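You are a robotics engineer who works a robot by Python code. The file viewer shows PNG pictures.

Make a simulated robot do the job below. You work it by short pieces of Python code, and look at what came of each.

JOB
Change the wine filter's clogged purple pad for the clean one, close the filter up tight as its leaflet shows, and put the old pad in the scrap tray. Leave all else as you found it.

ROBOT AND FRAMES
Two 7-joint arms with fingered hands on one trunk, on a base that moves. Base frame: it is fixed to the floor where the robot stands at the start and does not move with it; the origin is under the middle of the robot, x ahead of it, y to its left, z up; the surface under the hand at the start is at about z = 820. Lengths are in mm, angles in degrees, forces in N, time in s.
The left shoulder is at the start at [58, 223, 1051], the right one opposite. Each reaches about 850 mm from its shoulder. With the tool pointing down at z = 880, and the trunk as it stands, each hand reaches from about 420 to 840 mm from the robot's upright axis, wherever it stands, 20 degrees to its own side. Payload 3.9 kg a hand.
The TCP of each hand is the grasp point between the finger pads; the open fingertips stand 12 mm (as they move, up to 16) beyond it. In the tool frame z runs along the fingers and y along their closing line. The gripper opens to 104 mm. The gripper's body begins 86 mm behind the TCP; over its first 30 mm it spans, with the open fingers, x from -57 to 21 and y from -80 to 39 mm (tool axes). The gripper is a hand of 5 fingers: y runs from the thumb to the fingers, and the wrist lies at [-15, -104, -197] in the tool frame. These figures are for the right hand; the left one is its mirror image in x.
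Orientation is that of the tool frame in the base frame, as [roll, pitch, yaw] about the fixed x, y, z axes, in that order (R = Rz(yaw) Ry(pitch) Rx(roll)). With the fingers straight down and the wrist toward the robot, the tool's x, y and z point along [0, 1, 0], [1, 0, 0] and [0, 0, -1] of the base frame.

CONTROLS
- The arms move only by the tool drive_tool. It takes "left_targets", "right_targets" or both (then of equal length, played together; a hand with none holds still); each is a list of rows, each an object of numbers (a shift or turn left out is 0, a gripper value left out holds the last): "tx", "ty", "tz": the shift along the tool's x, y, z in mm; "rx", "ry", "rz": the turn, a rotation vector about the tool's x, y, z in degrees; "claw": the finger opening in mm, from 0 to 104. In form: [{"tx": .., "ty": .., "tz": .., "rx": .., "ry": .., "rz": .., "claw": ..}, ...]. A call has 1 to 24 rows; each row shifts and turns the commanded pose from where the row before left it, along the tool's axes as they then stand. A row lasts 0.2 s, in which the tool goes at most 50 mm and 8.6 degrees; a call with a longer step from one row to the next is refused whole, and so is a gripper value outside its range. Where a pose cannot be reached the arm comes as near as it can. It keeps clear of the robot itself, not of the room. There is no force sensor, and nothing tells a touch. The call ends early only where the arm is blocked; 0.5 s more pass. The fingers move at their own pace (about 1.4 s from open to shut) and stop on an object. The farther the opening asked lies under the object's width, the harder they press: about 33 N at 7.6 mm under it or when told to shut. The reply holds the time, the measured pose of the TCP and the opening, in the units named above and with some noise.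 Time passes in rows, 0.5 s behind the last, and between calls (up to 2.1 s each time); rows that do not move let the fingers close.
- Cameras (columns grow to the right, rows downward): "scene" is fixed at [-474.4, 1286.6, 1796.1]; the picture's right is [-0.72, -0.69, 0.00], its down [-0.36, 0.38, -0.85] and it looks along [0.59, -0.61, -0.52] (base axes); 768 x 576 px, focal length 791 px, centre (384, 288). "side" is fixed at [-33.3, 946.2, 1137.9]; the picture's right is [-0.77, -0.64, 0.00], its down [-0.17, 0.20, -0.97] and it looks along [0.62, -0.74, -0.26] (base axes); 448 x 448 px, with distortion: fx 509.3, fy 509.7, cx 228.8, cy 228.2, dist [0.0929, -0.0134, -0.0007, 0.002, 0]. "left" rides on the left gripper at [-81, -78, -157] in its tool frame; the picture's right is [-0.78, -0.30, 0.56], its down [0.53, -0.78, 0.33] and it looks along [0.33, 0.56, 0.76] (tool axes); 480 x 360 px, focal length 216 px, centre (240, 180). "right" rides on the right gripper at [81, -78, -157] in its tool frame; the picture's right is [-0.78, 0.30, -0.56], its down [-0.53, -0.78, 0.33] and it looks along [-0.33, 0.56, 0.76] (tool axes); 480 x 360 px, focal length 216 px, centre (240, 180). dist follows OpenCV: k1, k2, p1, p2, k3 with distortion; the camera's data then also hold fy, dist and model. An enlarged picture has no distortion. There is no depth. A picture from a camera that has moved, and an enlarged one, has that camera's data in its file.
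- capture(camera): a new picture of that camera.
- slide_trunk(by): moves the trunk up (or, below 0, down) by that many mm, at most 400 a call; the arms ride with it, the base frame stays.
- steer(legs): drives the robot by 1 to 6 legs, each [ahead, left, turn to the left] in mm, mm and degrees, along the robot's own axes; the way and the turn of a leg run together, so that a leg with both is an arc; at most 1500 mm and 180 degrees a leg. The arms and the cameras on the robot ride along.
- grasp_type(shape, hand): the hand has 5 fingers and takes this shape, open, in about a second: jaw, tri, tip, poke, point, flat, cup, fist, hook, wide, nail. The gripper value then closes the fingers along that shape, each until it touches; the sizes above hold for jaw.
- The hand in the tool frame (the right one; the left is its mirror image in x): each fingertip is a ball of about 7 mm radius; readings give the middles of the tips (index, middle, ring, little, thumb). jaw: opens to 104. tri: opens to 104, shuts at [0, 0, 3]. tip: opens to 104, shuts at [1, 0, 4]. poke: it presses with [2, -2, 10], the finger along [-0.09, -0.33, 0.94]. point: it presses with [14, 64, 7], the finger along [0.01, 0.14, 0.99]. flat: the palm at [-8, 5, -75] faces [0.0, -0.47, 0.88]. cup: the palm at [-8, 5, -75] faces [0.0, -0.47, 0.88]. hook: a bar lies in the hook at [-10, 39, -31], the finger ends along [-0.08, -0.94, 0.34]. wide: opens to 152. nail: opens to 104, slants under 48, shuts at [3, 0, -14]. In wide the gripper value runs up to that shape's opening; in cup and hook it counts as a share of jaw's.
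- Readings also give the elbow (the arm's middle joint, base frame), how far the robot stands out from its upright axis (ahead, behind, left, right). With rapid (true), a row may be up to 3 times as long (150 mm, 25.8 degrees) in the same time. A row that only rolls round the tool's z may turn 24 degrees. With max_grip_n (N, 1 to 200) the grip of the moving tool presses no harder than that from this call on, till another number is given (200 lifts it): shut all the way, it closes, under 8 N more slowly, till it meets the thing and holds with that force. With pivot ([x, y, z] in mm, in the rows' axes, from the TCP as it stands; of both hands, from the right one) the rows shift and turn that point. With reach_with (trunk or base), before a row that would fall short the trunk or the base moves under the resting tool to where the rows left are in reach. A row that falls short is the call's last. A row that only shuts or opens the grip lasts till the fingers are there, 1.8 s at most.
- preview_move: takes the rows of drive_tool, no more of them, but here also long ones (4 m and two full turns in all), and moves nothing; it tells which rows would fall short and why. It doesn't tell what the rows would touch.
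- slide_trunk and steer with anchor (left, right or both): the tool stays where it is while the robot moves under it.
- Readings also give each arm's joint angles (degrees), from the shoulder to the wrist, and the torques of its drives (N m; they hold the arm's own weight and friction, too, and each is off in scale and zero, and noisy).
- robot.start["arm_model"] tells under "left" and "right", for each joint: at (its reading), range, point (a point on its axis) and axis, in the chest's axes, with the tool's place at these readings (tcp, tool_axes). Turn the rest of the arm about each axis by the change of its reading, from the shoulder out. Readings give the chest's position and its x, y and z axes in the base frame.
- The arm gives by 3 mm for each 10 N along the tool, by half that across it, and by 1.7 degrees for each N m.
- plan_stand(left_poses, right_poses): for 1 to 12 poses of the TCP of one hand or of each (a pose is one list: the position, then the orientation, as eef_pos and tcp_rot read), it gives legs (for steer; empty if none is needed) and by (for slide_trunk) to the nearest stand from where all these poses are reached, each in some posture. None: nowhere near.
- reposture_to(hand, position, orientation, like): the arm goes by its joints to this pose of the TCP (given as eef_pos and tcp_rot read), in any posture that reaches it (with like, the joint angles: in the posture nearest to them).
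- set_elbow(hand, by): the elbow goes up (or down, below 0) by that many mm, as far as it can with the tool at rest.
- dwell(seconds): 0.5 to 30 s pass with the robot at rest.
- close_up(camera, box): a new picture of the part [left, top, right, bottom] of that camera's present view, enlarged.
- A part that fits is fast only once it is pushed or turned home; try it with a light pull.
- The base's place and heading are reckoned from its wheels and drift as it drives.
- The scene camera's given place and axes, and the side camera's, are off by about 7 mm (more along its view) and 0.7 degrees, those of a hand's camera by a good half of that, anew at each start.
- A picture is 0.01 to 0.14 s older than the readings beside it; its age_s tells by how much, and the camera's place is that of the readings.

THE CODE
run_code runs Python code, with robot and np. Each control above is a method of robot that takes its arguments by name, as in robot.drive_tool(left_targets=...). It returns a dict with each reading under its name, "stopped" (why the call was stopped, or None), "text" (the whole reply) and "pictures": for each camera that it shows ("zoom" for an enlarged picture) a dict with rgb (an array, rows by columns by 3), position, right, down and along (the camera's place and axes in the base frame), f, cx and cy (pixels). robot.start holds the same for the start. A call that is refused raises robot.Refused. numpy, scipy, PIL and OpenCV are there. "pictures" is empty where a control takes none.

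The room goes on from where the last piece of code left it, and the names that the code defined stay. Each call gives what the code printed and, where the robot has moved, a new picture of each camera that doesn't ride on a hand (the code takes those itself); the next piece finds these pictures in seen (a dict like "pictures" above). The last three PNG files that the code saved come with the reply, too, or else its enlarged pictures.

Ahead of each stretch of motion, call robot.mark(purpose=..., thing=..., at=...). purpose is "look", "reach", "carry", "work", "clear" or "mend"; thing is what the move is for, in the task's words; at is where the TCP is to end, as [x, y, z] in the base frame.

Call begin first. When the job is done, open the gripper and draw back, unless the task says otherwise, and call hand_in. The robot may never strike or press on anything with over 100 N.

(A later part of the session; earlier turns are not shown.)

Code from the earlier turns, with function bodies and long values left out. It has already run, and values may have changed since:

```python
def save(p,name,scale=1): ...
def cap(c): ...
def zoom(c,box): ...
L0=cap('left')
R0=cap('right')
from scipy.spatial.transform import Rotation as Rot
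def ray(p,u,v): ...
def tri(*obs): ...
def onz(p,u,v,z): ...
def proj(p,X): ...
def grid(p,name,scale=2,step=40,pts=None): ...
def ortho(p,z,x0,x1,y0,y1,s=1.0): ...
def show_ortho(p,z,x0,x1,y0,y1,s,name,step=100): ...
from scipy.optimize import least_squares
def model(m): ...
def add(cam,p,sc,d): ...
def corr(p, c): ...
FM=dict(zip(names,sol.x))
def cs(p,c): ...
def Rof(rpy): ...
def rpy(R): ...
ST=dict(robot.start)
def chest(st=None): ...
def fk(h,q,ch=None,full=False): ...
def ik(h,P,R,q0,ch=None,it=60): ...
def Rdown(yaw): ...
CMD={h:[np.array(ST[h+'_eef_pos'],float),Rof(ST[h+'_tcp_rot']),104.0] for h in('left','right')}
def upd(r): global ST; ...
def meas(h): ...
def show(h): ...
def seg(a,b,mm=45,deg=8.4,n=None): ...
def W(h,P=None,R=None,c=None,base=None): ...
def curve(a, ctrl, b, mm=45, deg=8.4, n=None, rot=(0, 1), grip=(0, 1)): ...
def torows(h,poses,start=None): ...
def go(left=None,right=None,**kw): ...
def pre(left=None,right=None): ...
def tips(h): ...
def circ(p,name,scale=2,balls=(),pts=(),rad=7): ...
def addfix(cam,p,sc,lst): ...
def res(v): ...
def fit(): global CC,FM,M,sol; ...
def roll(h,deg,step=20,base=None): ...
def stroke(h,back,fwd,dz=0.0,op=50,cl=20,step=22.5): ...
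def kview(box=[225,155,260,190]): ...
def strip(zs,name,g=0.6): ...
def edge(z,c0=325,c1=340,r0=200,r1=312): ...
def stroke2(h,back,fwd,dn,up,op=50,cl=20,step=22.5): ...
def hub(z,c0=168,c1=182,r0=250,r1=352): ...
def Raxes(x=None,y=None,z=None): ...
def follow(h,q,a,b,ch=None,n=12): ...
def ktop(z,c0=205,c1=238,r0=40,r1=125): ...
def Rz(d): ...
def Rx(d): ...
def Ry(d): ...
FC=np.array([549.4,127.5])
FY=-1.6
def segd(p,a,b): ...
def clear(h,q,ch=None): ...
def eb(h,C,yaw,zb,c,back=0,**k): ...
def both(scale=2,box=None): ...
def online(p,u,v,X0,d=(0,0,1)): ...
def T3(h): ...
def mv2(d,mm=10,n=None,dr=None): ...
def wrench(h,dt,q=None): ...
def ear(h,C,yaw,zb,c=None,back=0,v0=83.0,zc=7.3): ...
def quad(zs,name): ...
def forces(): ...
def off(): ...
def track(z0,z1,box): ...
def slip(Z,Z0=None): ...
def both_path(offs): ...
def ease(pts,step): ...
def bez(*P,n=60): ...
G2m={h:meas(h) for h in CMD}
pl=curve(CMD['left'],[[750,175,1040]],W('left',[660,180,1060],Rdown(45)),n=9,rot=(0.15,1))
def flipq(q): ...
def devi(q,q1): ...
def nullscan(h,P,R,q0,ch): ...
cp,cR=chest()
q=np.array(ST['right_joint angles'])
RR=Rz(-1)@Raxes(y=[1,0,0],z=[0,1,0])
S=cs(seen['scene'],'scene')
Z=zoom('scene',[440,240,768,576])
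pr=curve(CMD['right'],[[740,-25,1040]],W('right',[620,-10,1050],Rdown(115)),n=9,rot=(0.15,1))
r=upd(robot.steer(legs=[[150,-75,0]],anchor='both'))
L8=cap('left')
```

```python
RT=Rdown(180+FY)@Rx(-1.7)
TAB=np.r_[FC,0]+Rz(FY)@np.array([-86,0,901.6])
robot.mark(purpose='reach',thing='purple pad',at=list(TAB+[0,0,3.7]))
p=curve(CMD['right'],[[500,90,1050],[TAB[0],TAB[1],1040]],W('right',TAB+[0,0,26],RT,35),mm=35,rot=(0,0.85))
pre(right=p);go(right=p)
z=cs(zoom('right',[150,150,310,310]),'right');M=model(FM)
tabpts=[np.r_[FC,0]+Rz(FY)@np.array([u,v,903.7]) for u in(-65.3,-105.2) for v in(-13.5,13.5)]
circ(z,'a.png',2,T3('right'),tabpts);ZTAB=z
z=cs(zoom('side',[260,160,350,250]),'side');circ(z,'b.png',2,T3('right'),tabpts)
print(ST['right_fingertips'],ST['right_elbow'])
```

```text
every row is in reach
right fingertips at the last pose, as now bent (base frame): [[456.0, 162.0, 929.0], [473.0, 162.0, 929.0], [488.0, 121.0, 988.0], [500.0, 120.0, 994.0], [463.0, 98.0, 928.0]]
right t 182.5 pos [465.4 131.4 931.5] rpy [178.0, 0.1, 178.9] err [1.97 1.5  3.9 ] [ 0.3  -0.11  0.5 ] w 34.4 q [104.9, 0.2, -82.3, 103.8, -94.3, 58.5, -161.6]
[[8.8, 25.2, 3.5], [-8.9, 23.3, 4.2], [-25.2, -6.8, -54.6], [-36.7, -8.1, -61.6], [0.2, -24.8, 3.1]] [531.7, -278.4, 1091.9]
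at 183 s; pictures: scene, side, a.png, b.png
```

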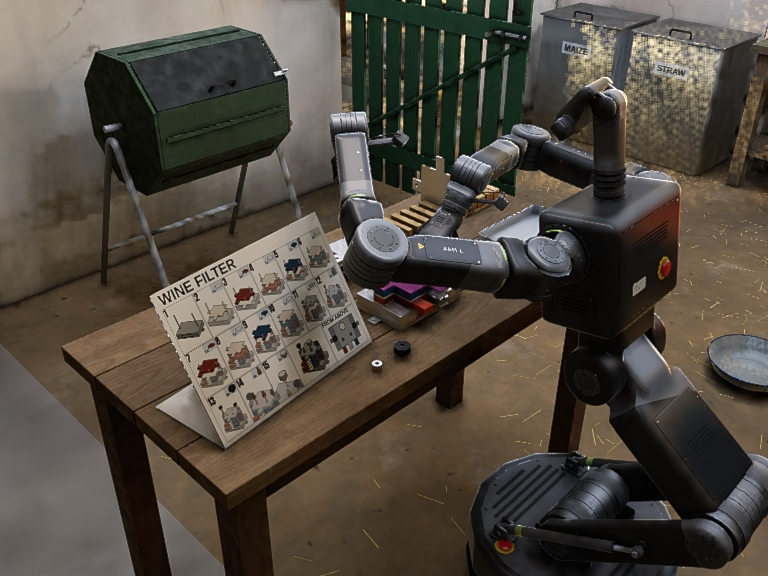

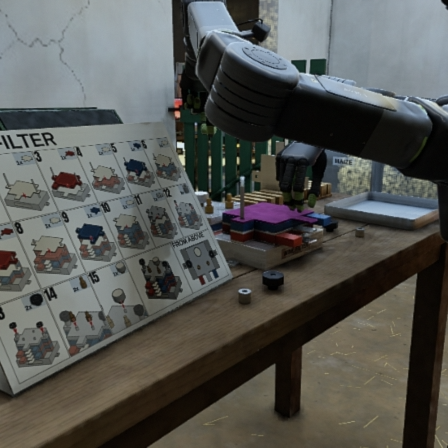

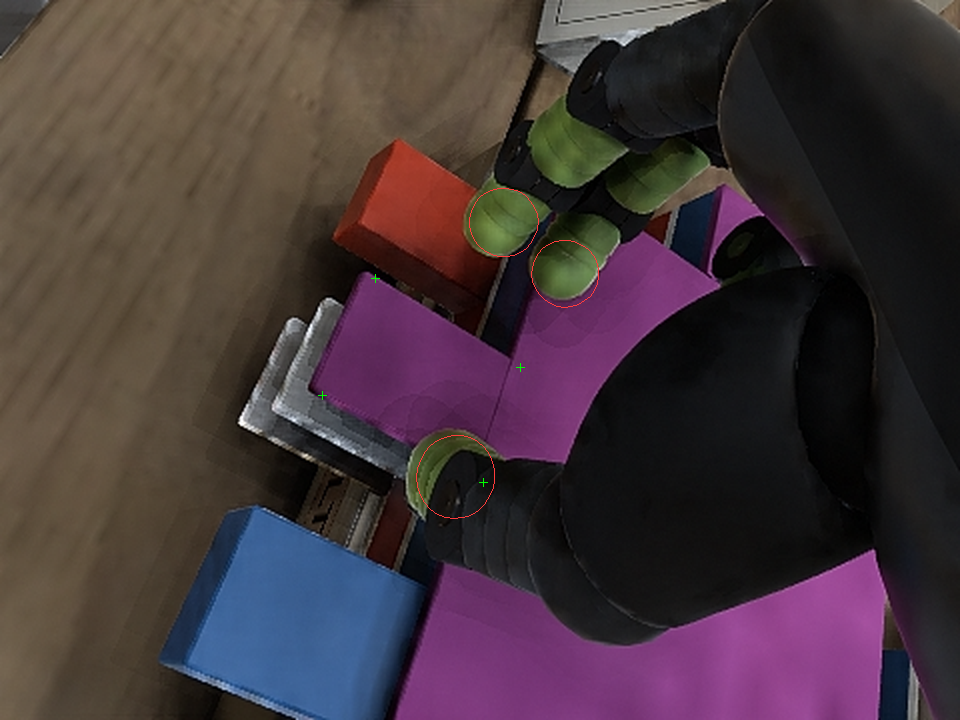

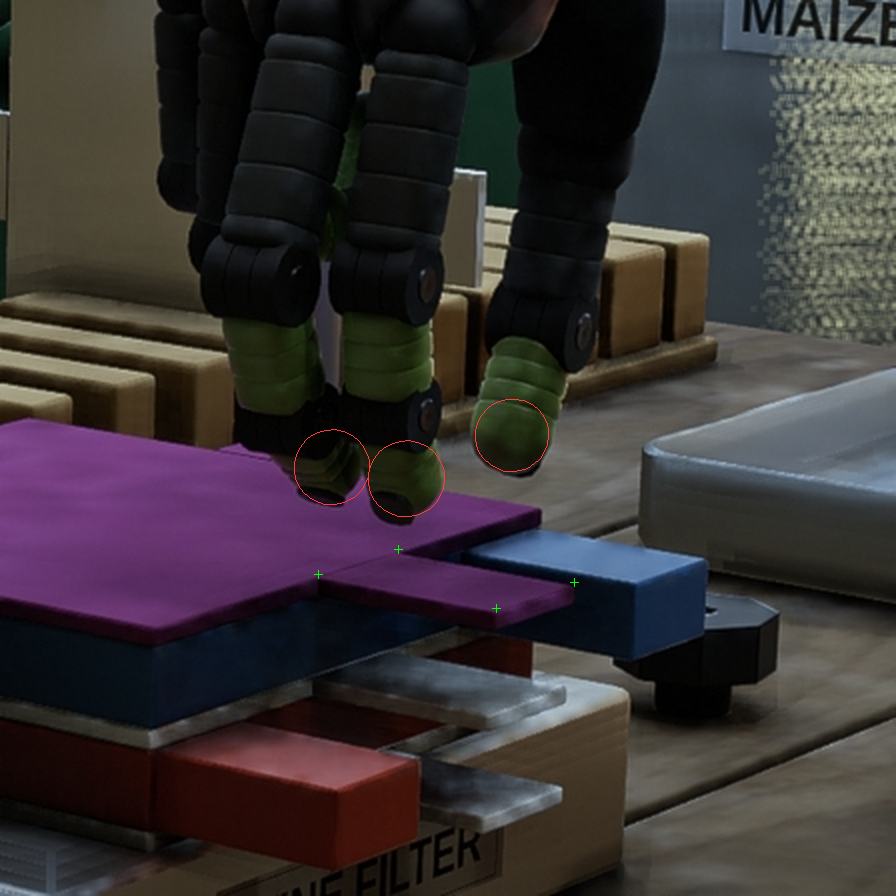

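```python
for u,v in((366,272),(512,358),(312,387)): print(onz(ZTAB,u/2,v/2,903.0))
print(tabpts)
for v in(613,629): print(online(z,496/2,v/2,tabpts[3]))
```

```text
[442.43 144.59 903.  ]
[482.07 144.03 903.  ]
[441.38 117.6  903.  ]
[array([483.75, 115.83, 903.7 ]), array([484.5 , 142.82, 903.7 ]), array([443.86, 116.94, 903.7 ]), array([444.62, 143.93, 903.7 ])]
[444.62 143.93 902.84]
[444.62 143.93 899.77]
at 183 s; pictures: none, as the robot has not moved
```

```python
go(right=seg(CMD['right'],W('right',np.array([461.8,130.5,905.0])-[1.5,1.0,3.4]),mm=9))
print(T3('right'))
z=cs(zoom('right',[170,160,290,280]),'right');circ(z,'a.png',2,T3('right'))
z=cs(zoom('side',[275,180,345,250]),'side');circ(z,'b.png',2,T3('right'))
TQ0={'right':np.array(ST['right_joint torques'])}
```

```text
right t 183.6 pos [460.8 130.3 905.6] rpy [178.0, 0.1, 178.9] err [0.5 0.8 4. ] [ 0.3  -0.11  0.5 ] w 34.4 q [103.3, 0.5, -85.7, 105.5, -97.5, 55.7, -159.9]
[array([452.49, 155.77, 902.97]), array([470.15, 153.56, 902.23]), array([460.13, 105.63, 901.64])]
at 184 s; pictures: scene, side, a.png, b.png
```

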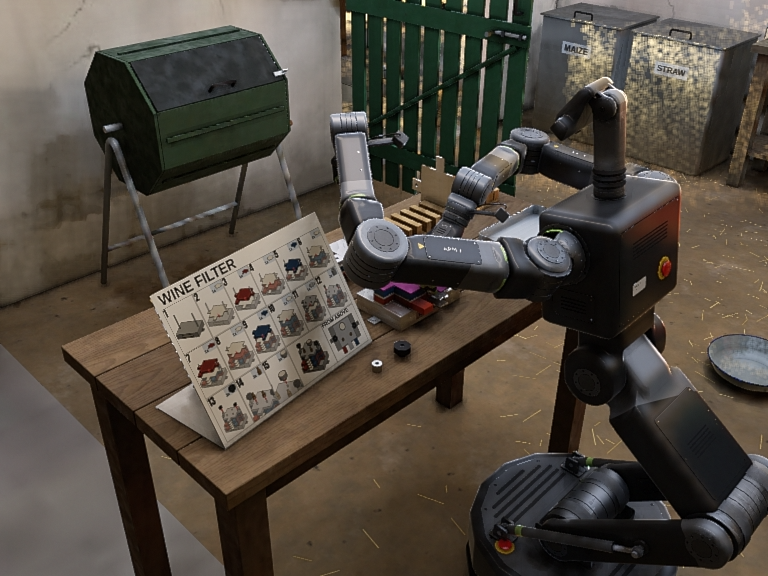

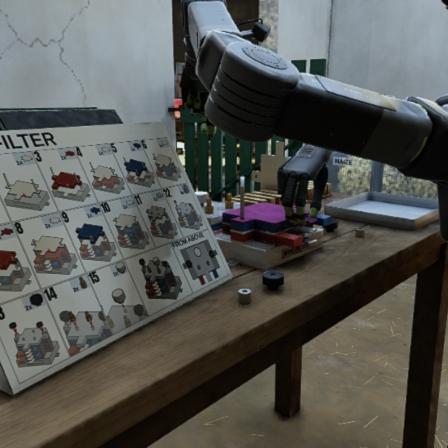

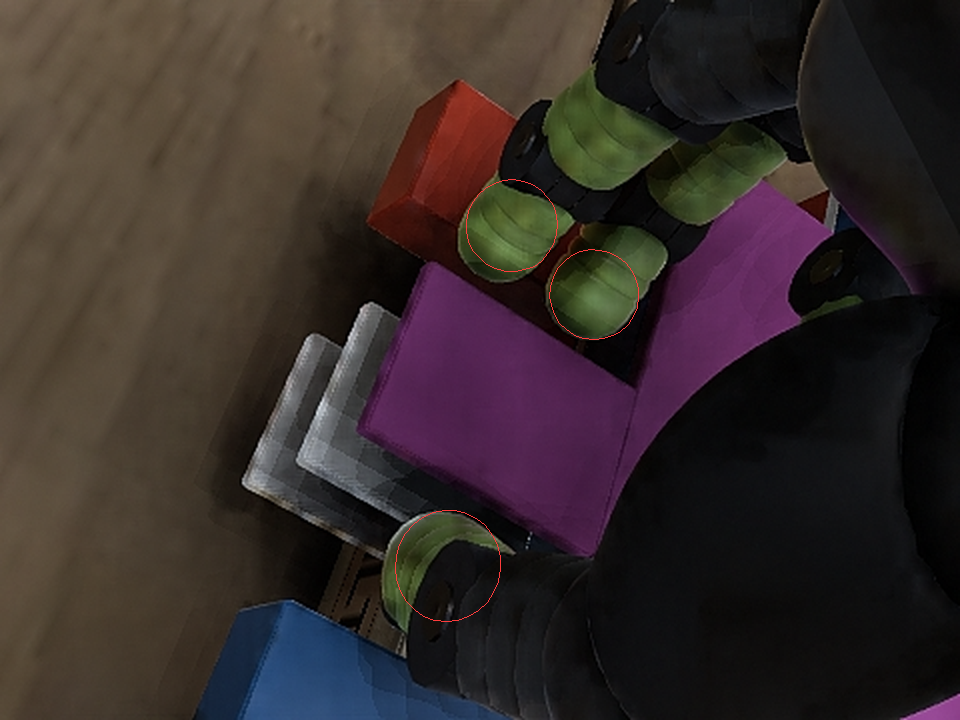

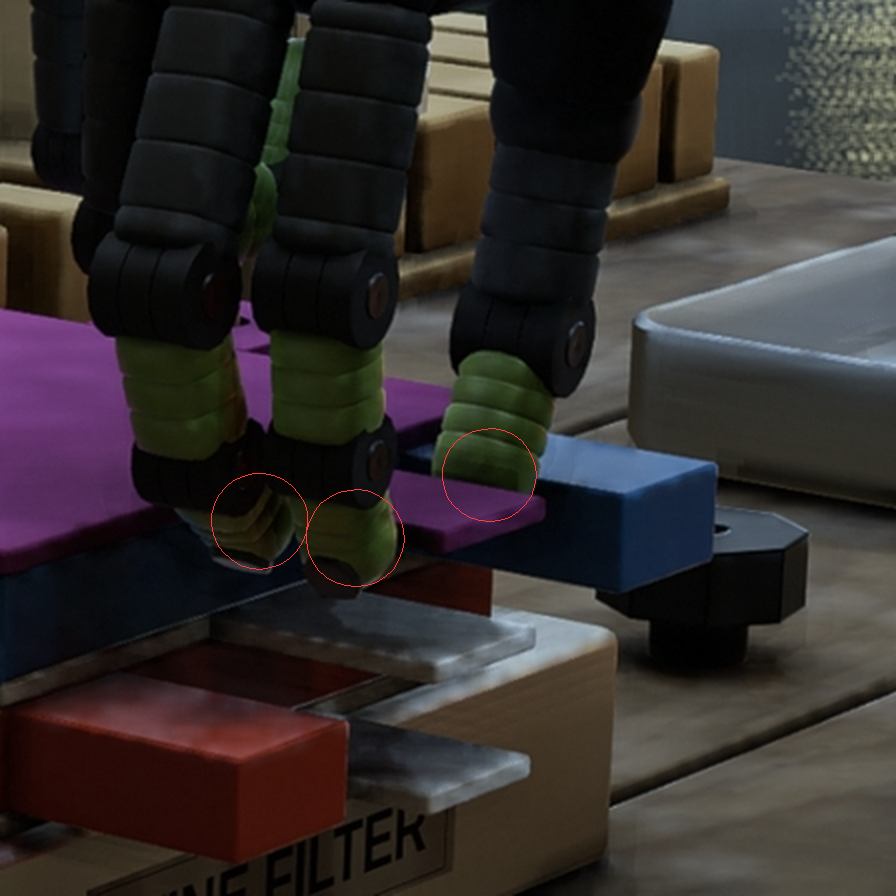

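```python
a=W('right',CMD['right'][0]+[0.3,0,-0.9])
go(right=[a,W('right',c=12,base=a)],max_grip_n=15);print(T3('right'),ST['right_fingertips']);forces()
GP0=[CMD['right'][0].copy(),CMD['right'][1].copy()];GP0m=meas('right')
PZ0=zoom('right',[170,160,290,280])
robot.mark(purpose='carry',thing='purple pad',at=[461,130,925])
go(right=seg(CMD['right'],W('right',CMD['right'][0]+[0,0,20]),mm=5));forces()
PZ1=zoom('right',[170,160,290,280]);quad([[PZ0,PZ1]],'a.png')
z=cs(zoom('side',[210,150,340,280]),'side');circ(z,'b.png',2)
save(zoom('left',[320,100,480,340]),'c.png',2)
```

```text
right t 184.9 pos [461.7 131.  905.3] rpy [177.9, 0.2, 178.8] err [1.1 1.5 4.6] [ 0.39 -0.21  0.4 ] w 22.8 q [103.3, 0.5, -85.7, 105.3, -97.6, 55.7, -160.0]
[array([453.73, 150.82, 901.59]), array([469.5 , 149.39, 901.6 ]), array([460.92, 112.23, 901.81])] [[8.4, 19.5, 4.4], [-7.4, 18.4, 4.4], [-25.1, -7.2, -60.3], [-36.5, -7.0, -66.5], [0.4, -18.9, 2.8]]
[array([-1.08,  3.21, -0.02, -0.46, -0.13, -0.06])]
right t 186.1 pos [461.3 129.1 925.6] rpy [177.9, 0.2, 178.8] err [ 0.7 -0.4  4.9] [ 0.39 -0.21  0.4 ] w 23.2 q [105.0, 0.4, -83.7, 104.9, -95.3, 57.2, -160.3]
[array([-2.47,  3.56,  1.23, -0.54, -0.03,  0.08])]
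at 186 s; pictures: scene, side, a.png, b.png, c.png
```

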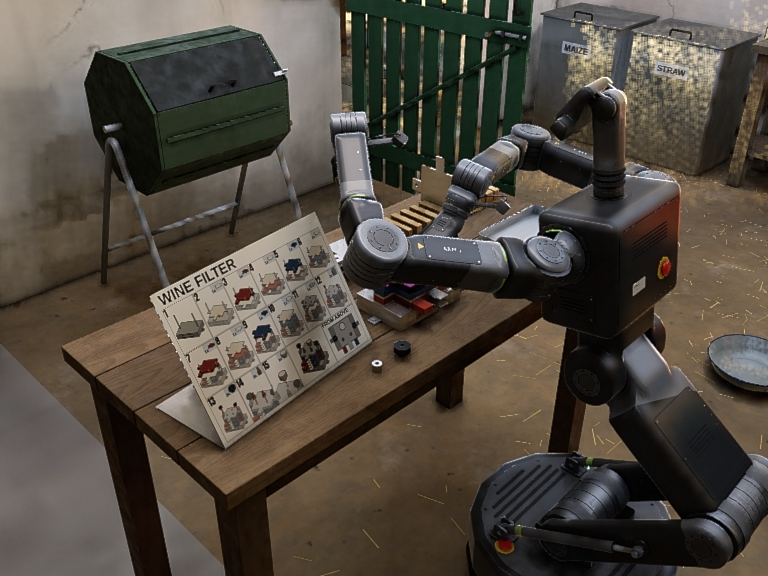

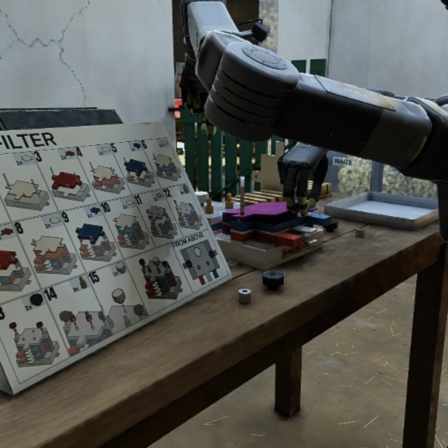

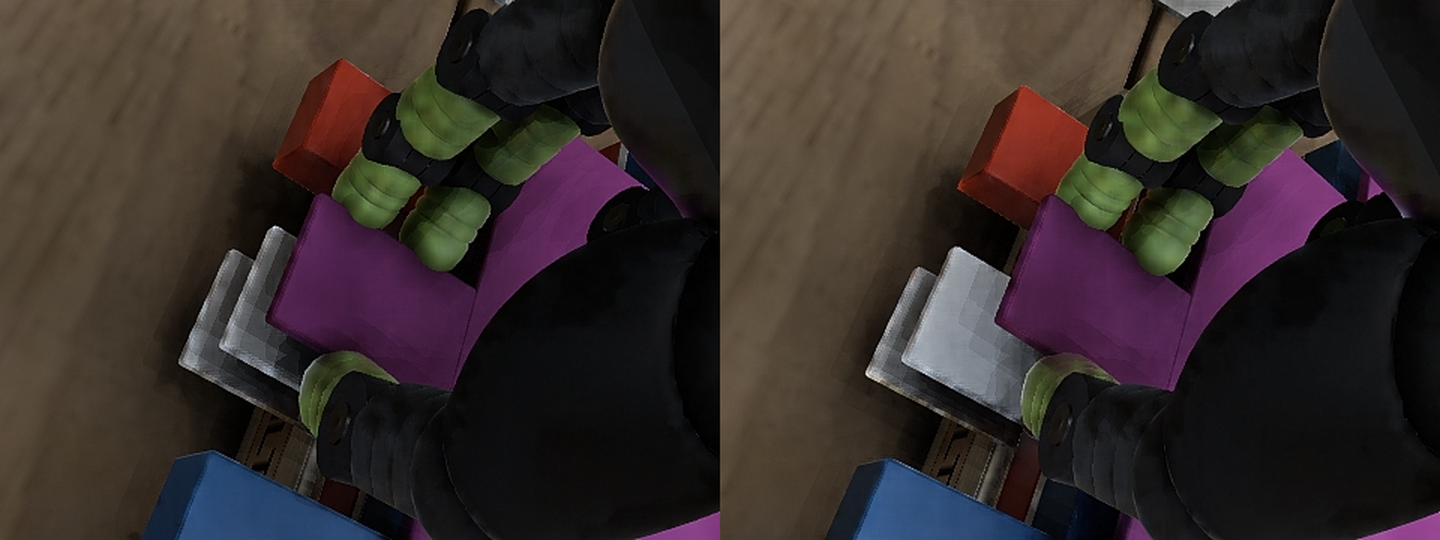

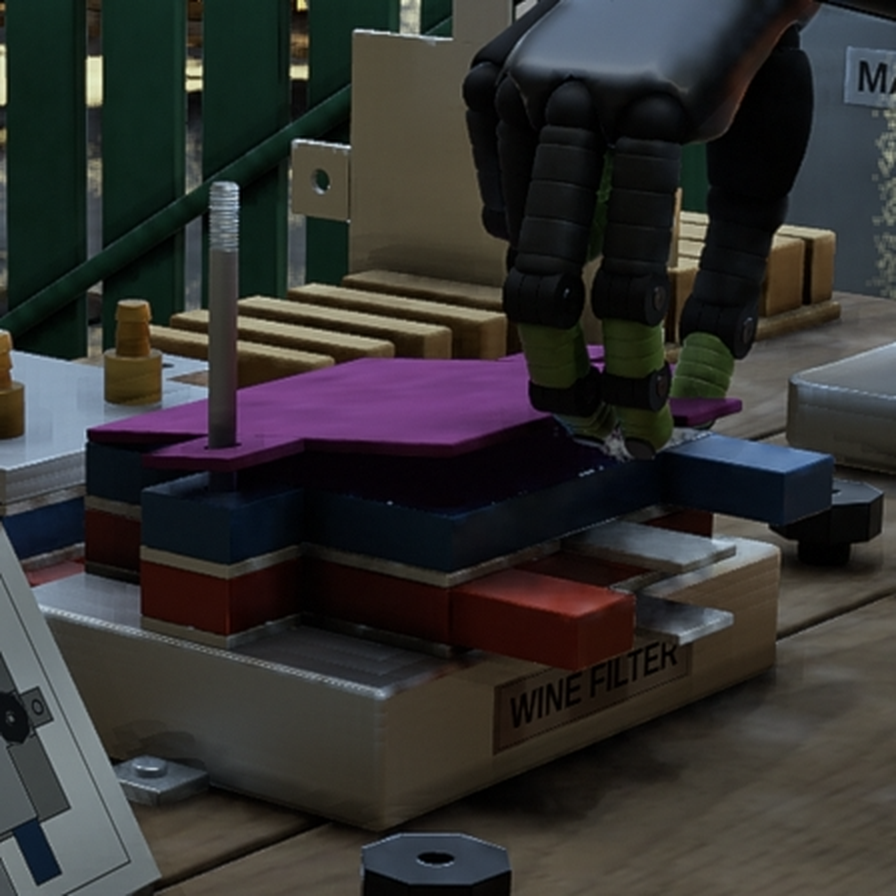

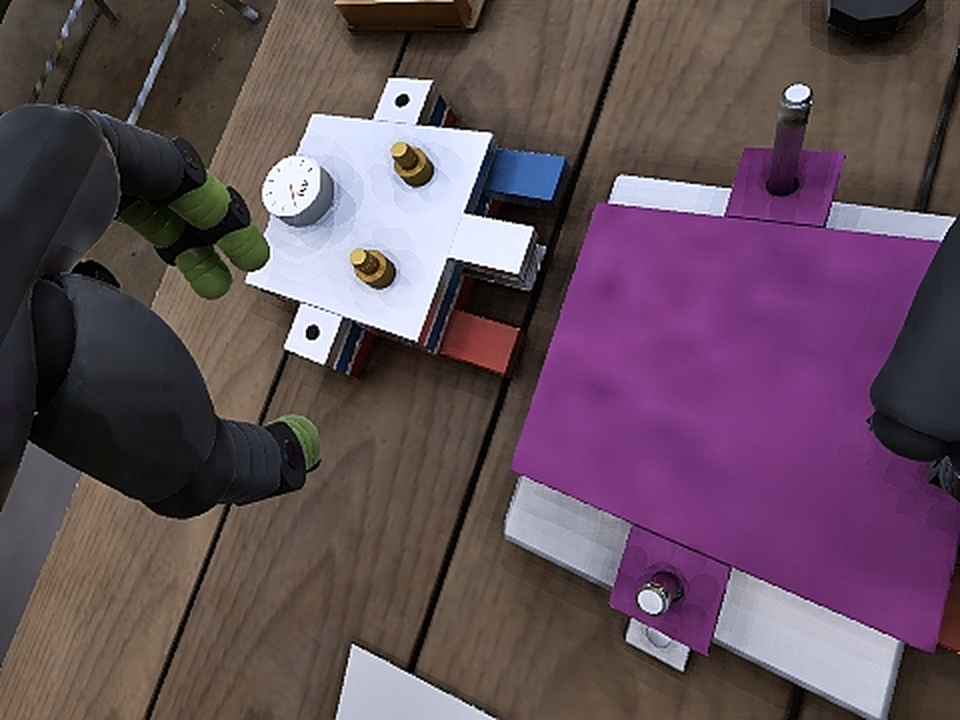

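```python
a=W('right',CMD['right'][0]+[0.6,-0.4,0],c=10)
go(right=[a]+seg(a,W('right',a[0]+[0,0,15],base=a),mm=5),max_grip_n=200);forces();print(ST['right_fingertips'])
PZ2=zoom('right',[170,160,290,280]);quad([[PZ1,PZ2]],'a.png')
z=cs(zoom('side',[210,150,340,280]),'side');circ(z,'b.png',2)
```

```text
right t 187.3 pos [463.8 128.9 940.5] rpy [177.9, 0.2, 178.7] err [ 2.6 -0.2  4.8] [ 0.39 -0.21  0.3 ] w 20.3 q [106.3, 0.6, -82.1, 104.5, -93.4, 58.4, -160.9]
[array([-3.01, -1.3 , -1.06,  0.07,  0.11,  0.  ])]
[[8.4, 19.5, 4.4], [-7.2, 17.1, 2.2], [-25.3, -3.2, -64.9], [-38.4, -4.5, -69.3], [0.2, -16.9, 3.5]]
at 187 s; pictures: scene, side, a.png, b.png
```

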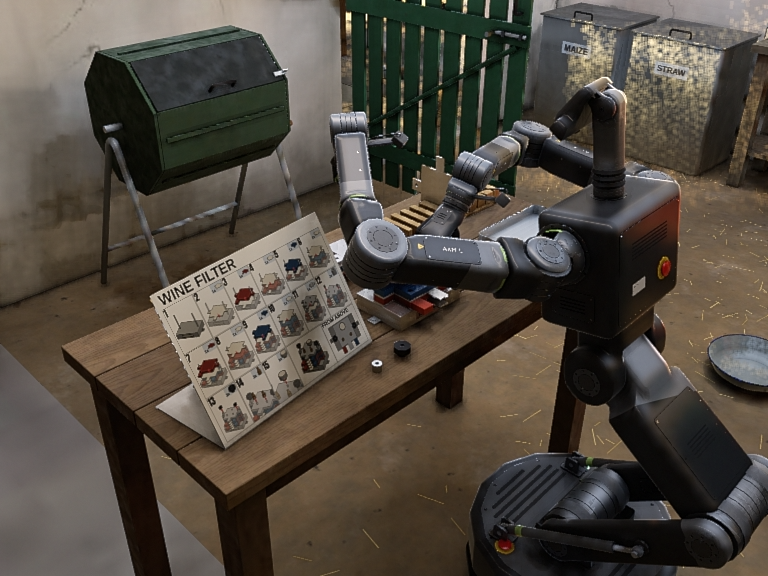

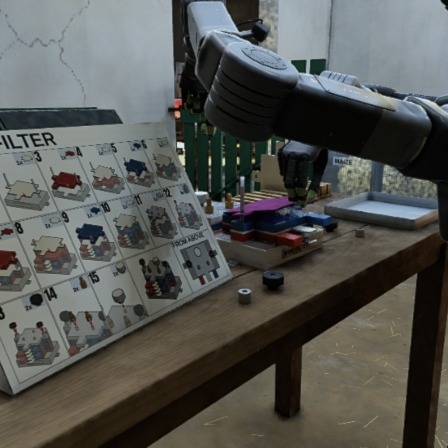

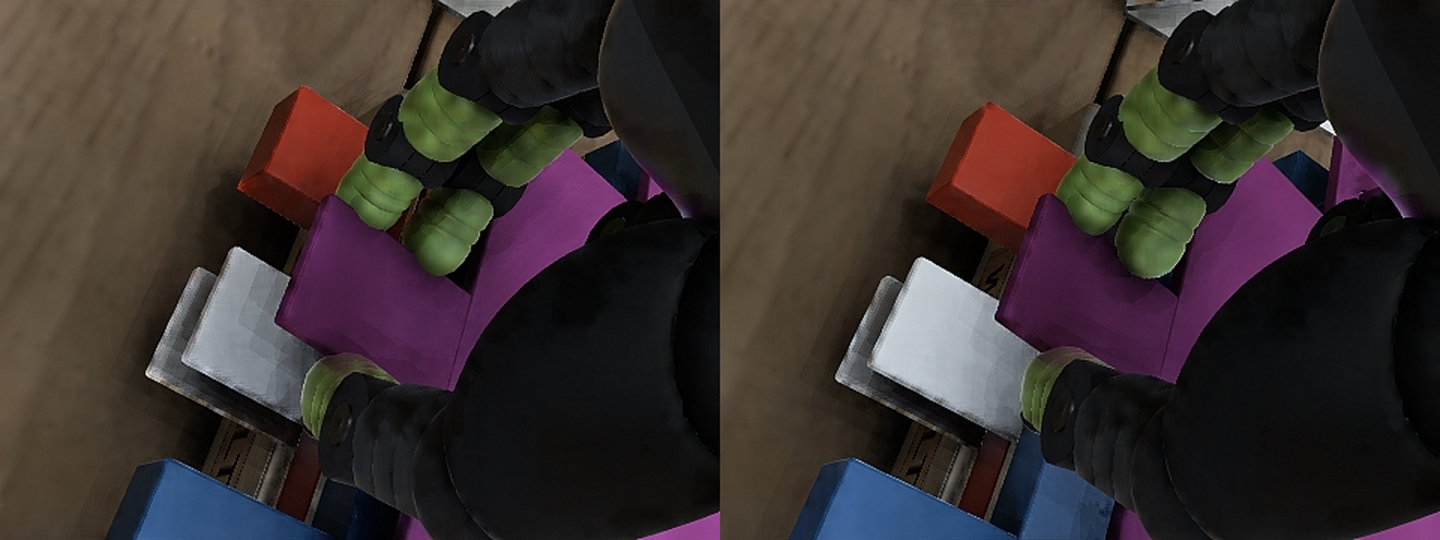

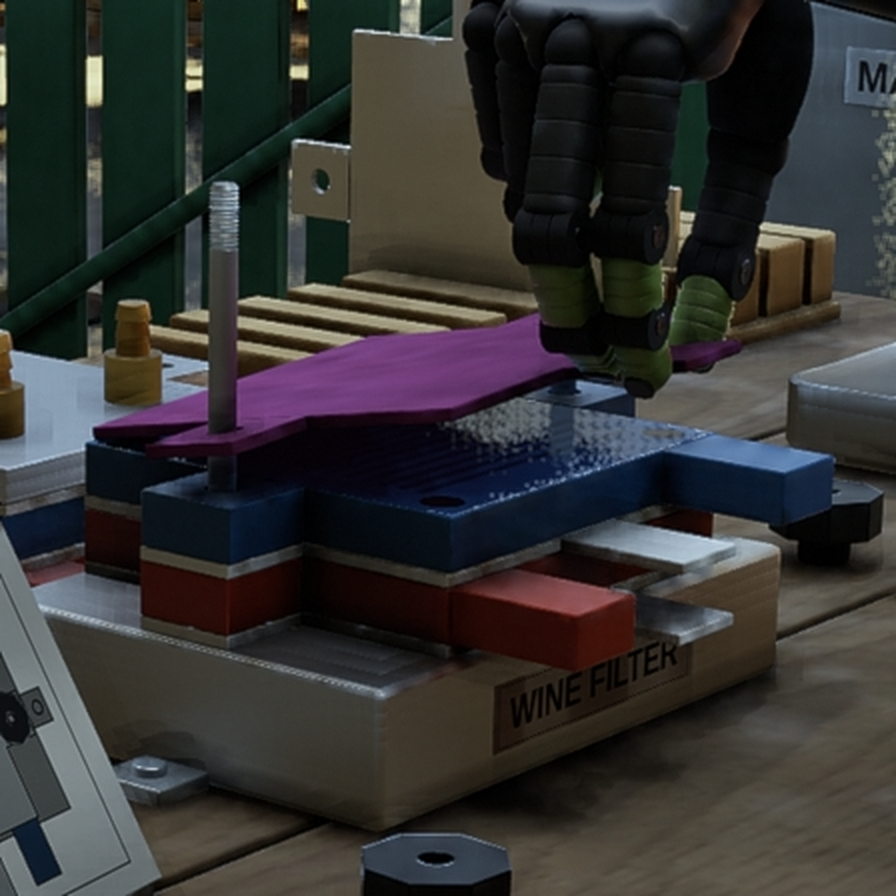

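```python
robot.mark(purpose='mend',thing='purple pad',at=[462,130,905])
a=W('right',GP0[0]+[0,-0.4,1.5]);p=seg(CMD['right'],a,mm=9)
p+=[W('right',c=35,base=a)]*2
p+=seg(p[-1],W('right',a[0]+[0,0,45],base=p[-1]),mm=15)
go(right=p)
z=cs(zoom('side',[210,150,340,280]),'side');circ(z,'b.png',2)
def RF2(al,dn=0,yaw=FY):
    return Rz(yaw+al)@Ry(dn)@Raxes(y=[0,0,-1],z=[1,0,0])
cp,cR=chest();q=np.array(ST['right_joint angles'])
for stance in([0,0],[0,-75],[30,-75]):
  ch=(cp+[stance[0]-151,stance[1]+74,0],cR)
  for al in(20,35,50):
    q0=np.array([95,10,-75,110,85,-55,-60.])
    o=nullscan('right',np.array([452,130,915.]),RF2(al),q0,ch);print(stance,al)
    for x in o[::4]: print('     ',*x,fk('right',x[0],ch,True)[2][5].round(0))
    Rr=Rz(-1)@Raxes(y=[0,1,0],z=[np.sin(np.radians(al)),0,-np.cos(np.radians(al))])
    qq,e=ik('right',np.array([791,-260,985.]),Rr,[100,20,-70,40,100,-70,-40],ch);print('   rack',qq.round(0),round(e,1))
```

```text
right t 190.4 pos [459.1 129.9 952.8] rpy [177.8, 0.1, 178.9] err [-1.5  0.8  5.6] [ 0.5  -0.11  0.5 ] w 34.7 q [107.2, 0.3, -80.6, 104.2, -91.9, 59.6, -161.0]
[0, 0] 20
      [ 148.  -22. -127.  116.   55.  -52.  -38.] [ 260.  -84. 1273.] [ 261.   81. 1020.]
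      [ 142.  -18. -124.  116.   54.  -57.  -43.] [ 284. -102. 1259.] [ 260.   82. 1020.]
      [102.  -2. -99. 116.  37. -91. -76.] [ 381. -191. 1072.] [ 259.   83. 1021.]
      [  51.   -9.  -65.  116.   -7. -107. -131.] [ 275. -150.  825.] [ 261.   81. 1018.]
   rack [105.  19. -66.  18. 104. -85. -96.] 70.2
[0, 0] 35
      [ 154.  -22. -136.  122.   28.  -39.  -23.] [ 237.  -86. 1295.] [ 278.   33. 1018.]
      [ 136.   -6. -125.  122.   37.  -53.  -53.] [ 322. -168. 1241.] [ 280.   32. 1021.]
      [ 96.   9. -95. 122.  31. -80. -93.] [ 381. -251. 1039.] [ 279.   32. 1021.]
      [  44.   -6.  -55.  122.    1.  -98. -149.] [ 248. -170.  798.] [ 280.   32. 1022.]
   rack [ 107.   14.  -63.    3.  105.  -76. -114.] 27.8
[0, 0] 50
      [ 156.  -22. -146.  123.   -9.  -35.    0.] [ 232.  -89. 1301.] [ 310.   -6. 1019.]
      [ 127.    7. -123.  123.   28.  -43.  -71.] [ 349. -247. 1202.] [ 310.   -6. 1018.]
      [  90.   18.  -89.  123.   34.  -66. -114.] [ 368. -305. 1006.] [ 310.   -6. 1022.]
      [  40.   -4.  -45.  123.   16.  -93. -168.] [ 232. -183.  785.] [ 312.   -8. 1019.]
   rack [  97.   28.  -59.   35.  104.  -60. -110.] 0.0
[0, -75] 20
      [ 129.  -22. -115.  101.   57.  -68.  -59.] [ 316. -157. 1198.] [ 260.   82. 1020.]
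      [ 129.  -22. -115.  101.   57.  -68.  -59.] [ 316. -157. 1198.] [ 260.   82. 1020.]
      [103. -14. -99. 101.  39. -88. -77.] [ 367. -196. 1077.] [ 261.   81. 1022.]
      [  52.  -20.  -67.  101.  -10. -103. -129.] [ 266. -165.  844.] [ 262.   80. 1018.]
   rack [105.  13. -67.  18. 104. -81. -91.] 60.7
[0, -75] 35
      [ 142.  -22. -126.  108.   47.  -44.  -48.] [ 279. -158. 1254.] [ 282.   34. 1018.]
      [ 138.  -19. -123.  108.   47.  -48.  -53.] [ 297. -172. 1241.] [ 281.   35. 1021.]
      [ 98.  -5. -96. 108.  34. -78. -91.] [ 380. -250. 1051.] [ 278.   37. 1021.]
      [  46.  -16.  -60.  108.   -4.  -95. -147.] [ 248. -188.  816.] [ 280.   35. 1017.]
   rack [ 106.    8.  -65.    6.  105.  -71. -108.] 15.6
[0, -75] 50
      [ 149.  -22. -135.  112.   16.  -29.  -26.] [ 258. -160. 1276.] [ 307.   -7. 1020.]
      [ 130.   -7. -122.  112.   34.  -41.  -67.] [ 338. -239. 1214.] [ 309.   -9. 1020.]
      [  92.    5.  -91.  112.   35.  -66. -111.] [ 381. -302. 1018.] [ 310.  -10. 1020.]
      [  41.  -14.  -50.  112.    8.  -89. -166.] [ 232. -201.  799.] [ 311.  -11. 1019.]
   rack [ 96.  25. -63.  44.  99. -54. -98.] 0.0
[30, -75] 20
      [ 125.  -22. -111.  104.   55.  -75.  -58.] [ 354. -156. 1182.] [ 262.   82. 1017.]
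      [ 125.  -22. -111.  104.   55.  -75.  -58.] [ 354. -156. 1182.] [ 262.   82. 1017.]
      [ 105.  -17. -100.  104.   41.  -92.  -73.] [ 392. -183. 1084.] [ 259.   83. 1020.]
      [  53.  -21.  -72.  104.   -9. -107. -125.] [ 297. -164.  846.] [ 257.   84. 1020.]
   rack [106.  14. -67.  19. 104. -82. -90.] 31.9
[30, -75] 35
      [ 142.  -22. -122.  112.   48.  -50.  -48.] [ 309. -158. 1252.] [ 281.   33. 1019.]
      [ 141.  -22. -121.  112.   48.  -51.  -49.] [ 312. -159. 1251.] [ 277.   36. 1018.]
      [100.  -7. -98. 112.  34. -82. -87.] [ 408. -238. 1059.] [ 278.   35. 1018.]
      [  46.  -16.  -64.  112.   -4.  -98. -142.] [ 278. -190.  815.] [ 280.   34. 1021.]
   rack [101.  21. -65.  34. 101. -69. -92.] 0.0
[30, -75] 50
      [ 150.  -22. -131.  116.   21.  -34.  -29.] [ 283. -160. 1280.] [ 308.   -6. 1021.]
      [ 133.  -10. -121.  116.   33.  -44.  -61.] [ 357. -225. 1226.] [ 307.   -6. 1021.]
      [  94.    3.  -93.  116.   33.  -70. -105.] [ 411. -293. 1025.] [ 310.   -8. 1022.]
      [  40.  -13.  -55.  116.    6.  -92. -162.] [ 258. -205.  795.] [ 310.   -9. 1016.]
   rack [ 94.  32. -65.  58.  97. -52. -89.] 0.0
at 190 s; pictures: scene, side, b.png
```

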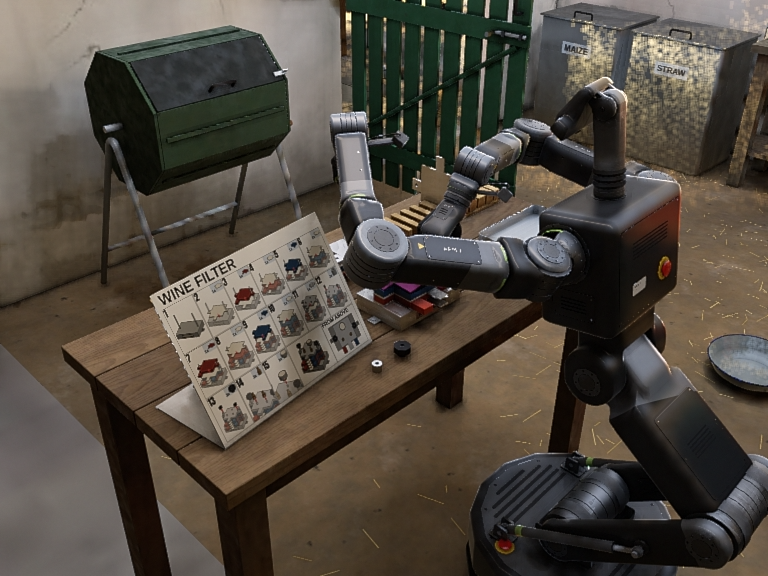

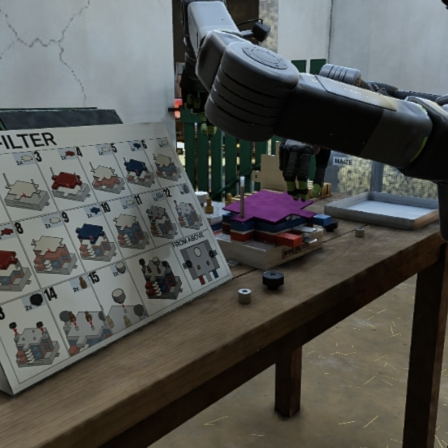

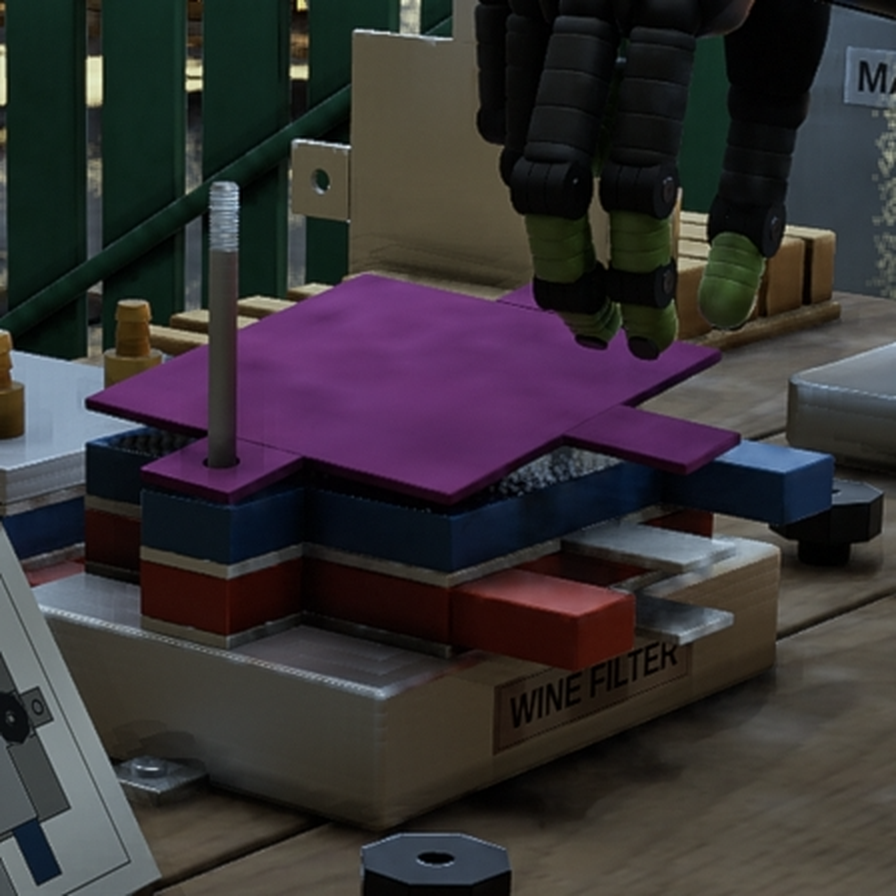

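```python
ZP_side=z
ZP_left=zoom('left',[320,110,480,350]);save(ZP_left,'a.png',2)
cp,cR=chest()
def RRK(al): return Rz(-1)@Raxes(y=[0,1,0],z=[np.sin(np.radians(al)),0,-np.cos(np.radians(al))])
for stance in([0,0],[20,-20],[30,-40],[50,-40],[50,0]):
  ch=(np.array([21.4+stance[0],1.6+stance[1],1054]),cR);print('stance',stance)
  for al in(35,42):
    q1,e1=ik('right',np.array([452,130,915.]),RF2(al),[100,5,-98,120,32,-72,-95],ch)
    q2,e2=ik('right',np.array([791,-260,985.]),RRK(al),[100,20,-70,40,100,-70,-100],ch)
    q3,e3=ik('right',np.array([770,-260,1040.]),RRK(al),q2,ch)
    print('  ',al,q1.round(0),round(e1),q2.round(0),round(e2),round(e3))
  q1,e=ik('left',G2m['left'][0],G2m['left'][1],[105,26.5,-109,57,89,-35,42],ch);print('   bundle',q1.round(0),round(e),clear('left',q1,ch))
  q1,e=ik('left',np.array([425,290,841.]),Rdown(90),[132,78,-126,136,57,-64,66],ch);print('   knobL',q1.round(0),round(e))
```

```text
stance [0, 0]
   35 [100.   8. -97. 123.  34. -79. -90.] 0 [ 105.   20.  -65.   18.  106.  -74. -106.] 22 13
   42 [101.  12. -97. 124.  34. -71. -96.] 0 [ 106.   16.  -62.    7.  106.  -71. -117.] 0 6
   bundle [ 104.   26. -109.   56.   90.  -35.   40.] 0 (66, 62, array([ 361.,  350., 1066.]), array([ 632.,  226., 1010.]))
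   knobL [ 131.   78. -127.  136.   57.  -63.   66.] 0
stance [20, -20]
   35 [100.   3. -96. 122.  34. -83. -88.] 0 [ 106.   18.  -65.   16.  105.  -74. -105.] 0 0
   42 [101.   7. -97. 124.  34. -75. -93.] 0 [100.  28. -64.  39. 104. -65. -99.] 0 0
   bundle [ 106.   31. -111.   64.   87.  -34.   44.] 0 (65, 64, array([ 367.,  358., 1073.]), array([ 632.,  226., 1010.]))
   knobL [ 133.   86. -127.  138.   57.  -65.   60.] 0
stance [30, -40]
   35 [100.  -1. -96. 119.  34. -85. -87.] 0 [103.  24. -66.  32. 104. -71. -95.] 0 0
   42 [100.   3. -97. 121.  34. -77. -92.] 0 [ 99.  30. -65.  47. 103. -63. -93.] 0 0
   bundle [ 106.   35. -111.   67.   86.  -34.   44.] 0 (65, 64, array([ 366.,  356., 1075.]), array([ 632.,  226., 1010.]))
   knobL [ 134.   92. -127.  138.   59.  -65.   53.] 0
stance [50, -40]
   35 [ 99.  -3. -96. 122.  34. -88. -85.] 0 [101.  30. -66.  45. 103. -69. -89.] 0 0
   42 [100.   2. -96. 124.  34. -80. -90.] 0 [ 98.  35. -65.  56. 102. -61. -88.] 0 0
   bundle [ 108.   38. -113.   74.   82.  -33.   50.] 0 (62, 68, array([ 376.,  371., 1083.]), array([ 632.,  226., 1010.]))
   knobL [ 135.   96. -127.  142.   59.  -68.   52.] 0
stance [50, 0]
   35 [100.   4. -97. 129.  33. -88. -84.] 0 [101.  31. -65.  41. 105. -72. -94.] 0 0
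   42 [100.   9. -97. 131.  33. -80. -90.] 0 [ 97.  37. -64.  52. 104. -64. -93.] 0 0
   bundle [ 109.   33. -115.   75.   78.  -34.   58.] 0 (57, 71, array([ 389.,  389., 1089.]), array([ 632.,  226., 1010.]))
   knobL [ 146.   85. -140.  143.   58.  -66.   64.] 8
at 190 s; pictures: a.png
```

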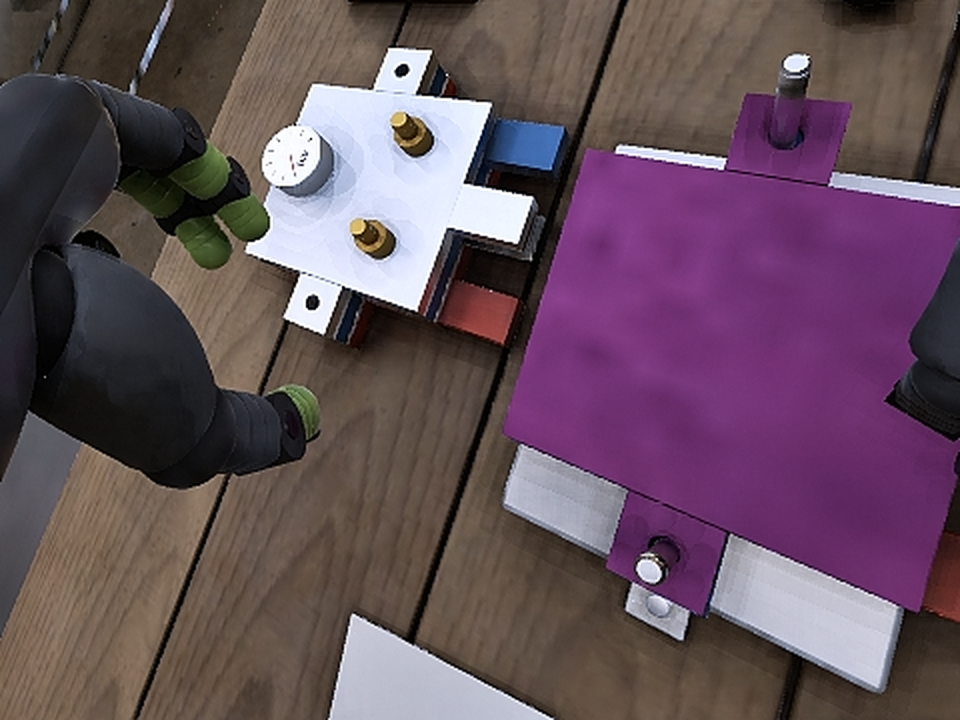

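```python
PADM={'farL':(65.3,65.3),'farR':(65.3,-65.3),'nearL':(-65.3,65.3),'nearR':(-65.3,-65.3),'eLof':(15.5,97.2),'eLon':(-15.5,97.2),'eLin':(-15.5,65.3),'eLif':(15.5,65.3),
'eRof':(15.5,-97.2),'eRon':(-15.5,-97.2),'eRin':(-15.5,-65.3),'eRif':(15.5,-65.3),'tabL0':(-65.3,13.5),'tabR0':(-65.3,-13.5),'tabL1':(-105.2,13.5),'tabR1':(-105.2,-13.5),'hL':(0,81.7),'hR':(0,-81.7)}
def padfit(obs,x0,prior=None):
    def f(x):
        R=Rot.from_euler('xyz',x[3:],degrees=True).as_matrix();r=[]
        for p,sc,d in obs:
            for k,uv in d.items():
                X=x[:3]+R@np.r_[PADM[k],0];r+=list((proj(p,X)-np.array(uv)/sc)*((X-p['position'])@p['along'])/p['f'])
        if prior is not None: r+=list((x-x0)*prior)
        return np.array(r)
    s=least_squares(f,np.array(x0,float));print('rms',np.std(s.fun).round(2),'pose',s.x);return s.x
def padpt(x,u,v,w=0): return x[:3]+Rot.from_euler('xyz',x[3:],degrees=True).as_matrix()@np.array([u,v,w])
xp=padfit([(ZP_side,2,dict(farL=(86,399),eLof=(142,467),eLon=(230,493),eLin=(302,458),nearL=(452,495),tabL0=(562,437),tabL1=(688,464),tabR1=(740,433),tabR0=(622,405),nearR=(720,352),farR=(368,274)))],np.array([549.4,127.5,915,0,0,-1.6]),np.array([1,1,0,0,0,1]))
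print(padpt(xp,-92,0,-2),padpt(xp,0,81.7),padpt(xp,0,-81.7))
ch=(np.array([21.4+30,1.6-40,1054]),cR)
qT,e=ik('right',np.array([400,90,1000.]),RF2(38),[100,5,-98,120,32,-72,-95],ch);print(qT,e)
q=np.array(ST['right_joint angles'])
P0,R0_=fk('right',q,ch);print('after ride',P0)
def devi(q,q1,ch):
    a,b=fk('right',q,ch)[0],fk('right',q1,ch)[0];P=[fk('right',q+(q1-q)*t,ch)[0] for t in np.linspace(0,1,9)]
    return round(max(segd(p,a,b) for p in P)),np.array(P).round(0)
print(devi(q,qT,ch))
for q6 in(10,25):
  for q5 in(-90,-40,0):
    qa=np.array([105,10,-88,100,q5,q6,-150]);P,R=fk('right',qa,ch);print(q6,q5,P.round(0),R[:,2],devi(qa,qT,ch)[0])
```

```text
rms 0.35 pose [549.6  127.71 917.73  -7.98  -2.85  -1.82]
[457.85 130.35 911.18] [552.74 208.55 906.4 ] [546.47  46.86 929.06]
[109.41   3.02 -83.4  132.53  49.47 -91.84 -86.35] 0.011812161639741511
after ride [340.91 162.79 945.08]
(286, array([[ 341.,  163.,  945.],
       [ 242.,  190.,  993.],
       [ 182.,  204., 1069.],
       [ 174.,  213., 1146.],
       [ 213.,  223., 1194.],
       [ 278.,  226., 1194.],
       [ 341.,  212., 1147.],
       [ 385.,  168., 1072.],
       [ 400.,   90., 1000.]]))
10 -90 [ 407.  218. 1038.] [-0.23  0.72 -0.66] 179
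10 -40 [ 366.  217. 1079.] [-0.67  0.7  -0.24] 92
10 0 [ 367.  215. 1126.] [-0.69  0.68  0.25] 42
25 -90 [413. 197. 985.] [-0.21  0.53 -0.82] 226
25 -40 [ 330.  195. 1040.] [-0.78  0.51 -0.36] 127
25 0 [ 314.  192. 1119.] [-0.84  0.49  0.23] 74
at 190 s; pictures: none, as the robot has not moved
```

```python
RP=Rot.from_euler('xyz',xp[3:],degrees=True).as_matrix()
AL=38
RG=RP@Rz(AL)@Raxes(y=[0,0,-1],z=[1,0,0])
PRE=np.array([385,70,960.])
qT,e=ik('right',PRE,RG,[105,3,-90,128,-140,85,92],ch);print(qT,e)
d,Pp=devi(q,qT,ch);print(d)
for t in np.linspace(0,1,9):
    P,R,pts,ax=fk('right',q+(qT-q)*t,ch,True);print(P.round(0),'cam',(P+R@[81,-78,-157]).round(0),'wrist',pts[5].round(0),'knuckle',(P+R@[-50,35,-60]).round(0))
```

```text
[ 108.69    0.25  -89.68  136.1  -131.85   98.03   95.08] 0.00016989551483500775
36
[341. 163. 945.] cam [ 258.   80. 1099.] wrist [ 353.   51. 1138.] knuckle [ 391.  195. 1007.]
[324. 154. 933.] cam [ 251.  113. 1107.] wrist [ 333.   47. 1129.] knuckle [395. 163. 980.]
[315. 151. 925.] cam [ 264.  137. 1110.] wrist [ 314.   42. 1120.] knuckle [391. 128. 958.]
[317. 151. 921.] cam [ 290.  143. 1112.] wrist [ 295.   36. 1111.] knuckle [379.  95. 941.]
[328. 149. 921.] cam [ 320.  126. 1113.] wrist [ 277.   28. 1102.] knuckle [361.  70. 927.]
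[345. 141. 927.] cam [ 341.   86. 1112.] wrist [ 260.   18. 1094.] knuckle [341.  56. 916.]
[363. 125. 938.] cam [ 346.   31. 1106.] wrist [ 243.    7. 1086.] knuckle [323.  54. 910.]
[377. 100. 950.] cam [ 332.  -27. 1087.] wrist [ 227.   -5. 1078.] knuckle [312.  61. 911.]
[385.  70. 960.] cam [ 302.  -76. 1056.] wrist [ 212.  -19. 1070.] knuckle [309.  70. 921.]
at 190 s; pictures: none, as the robot has not moved
```

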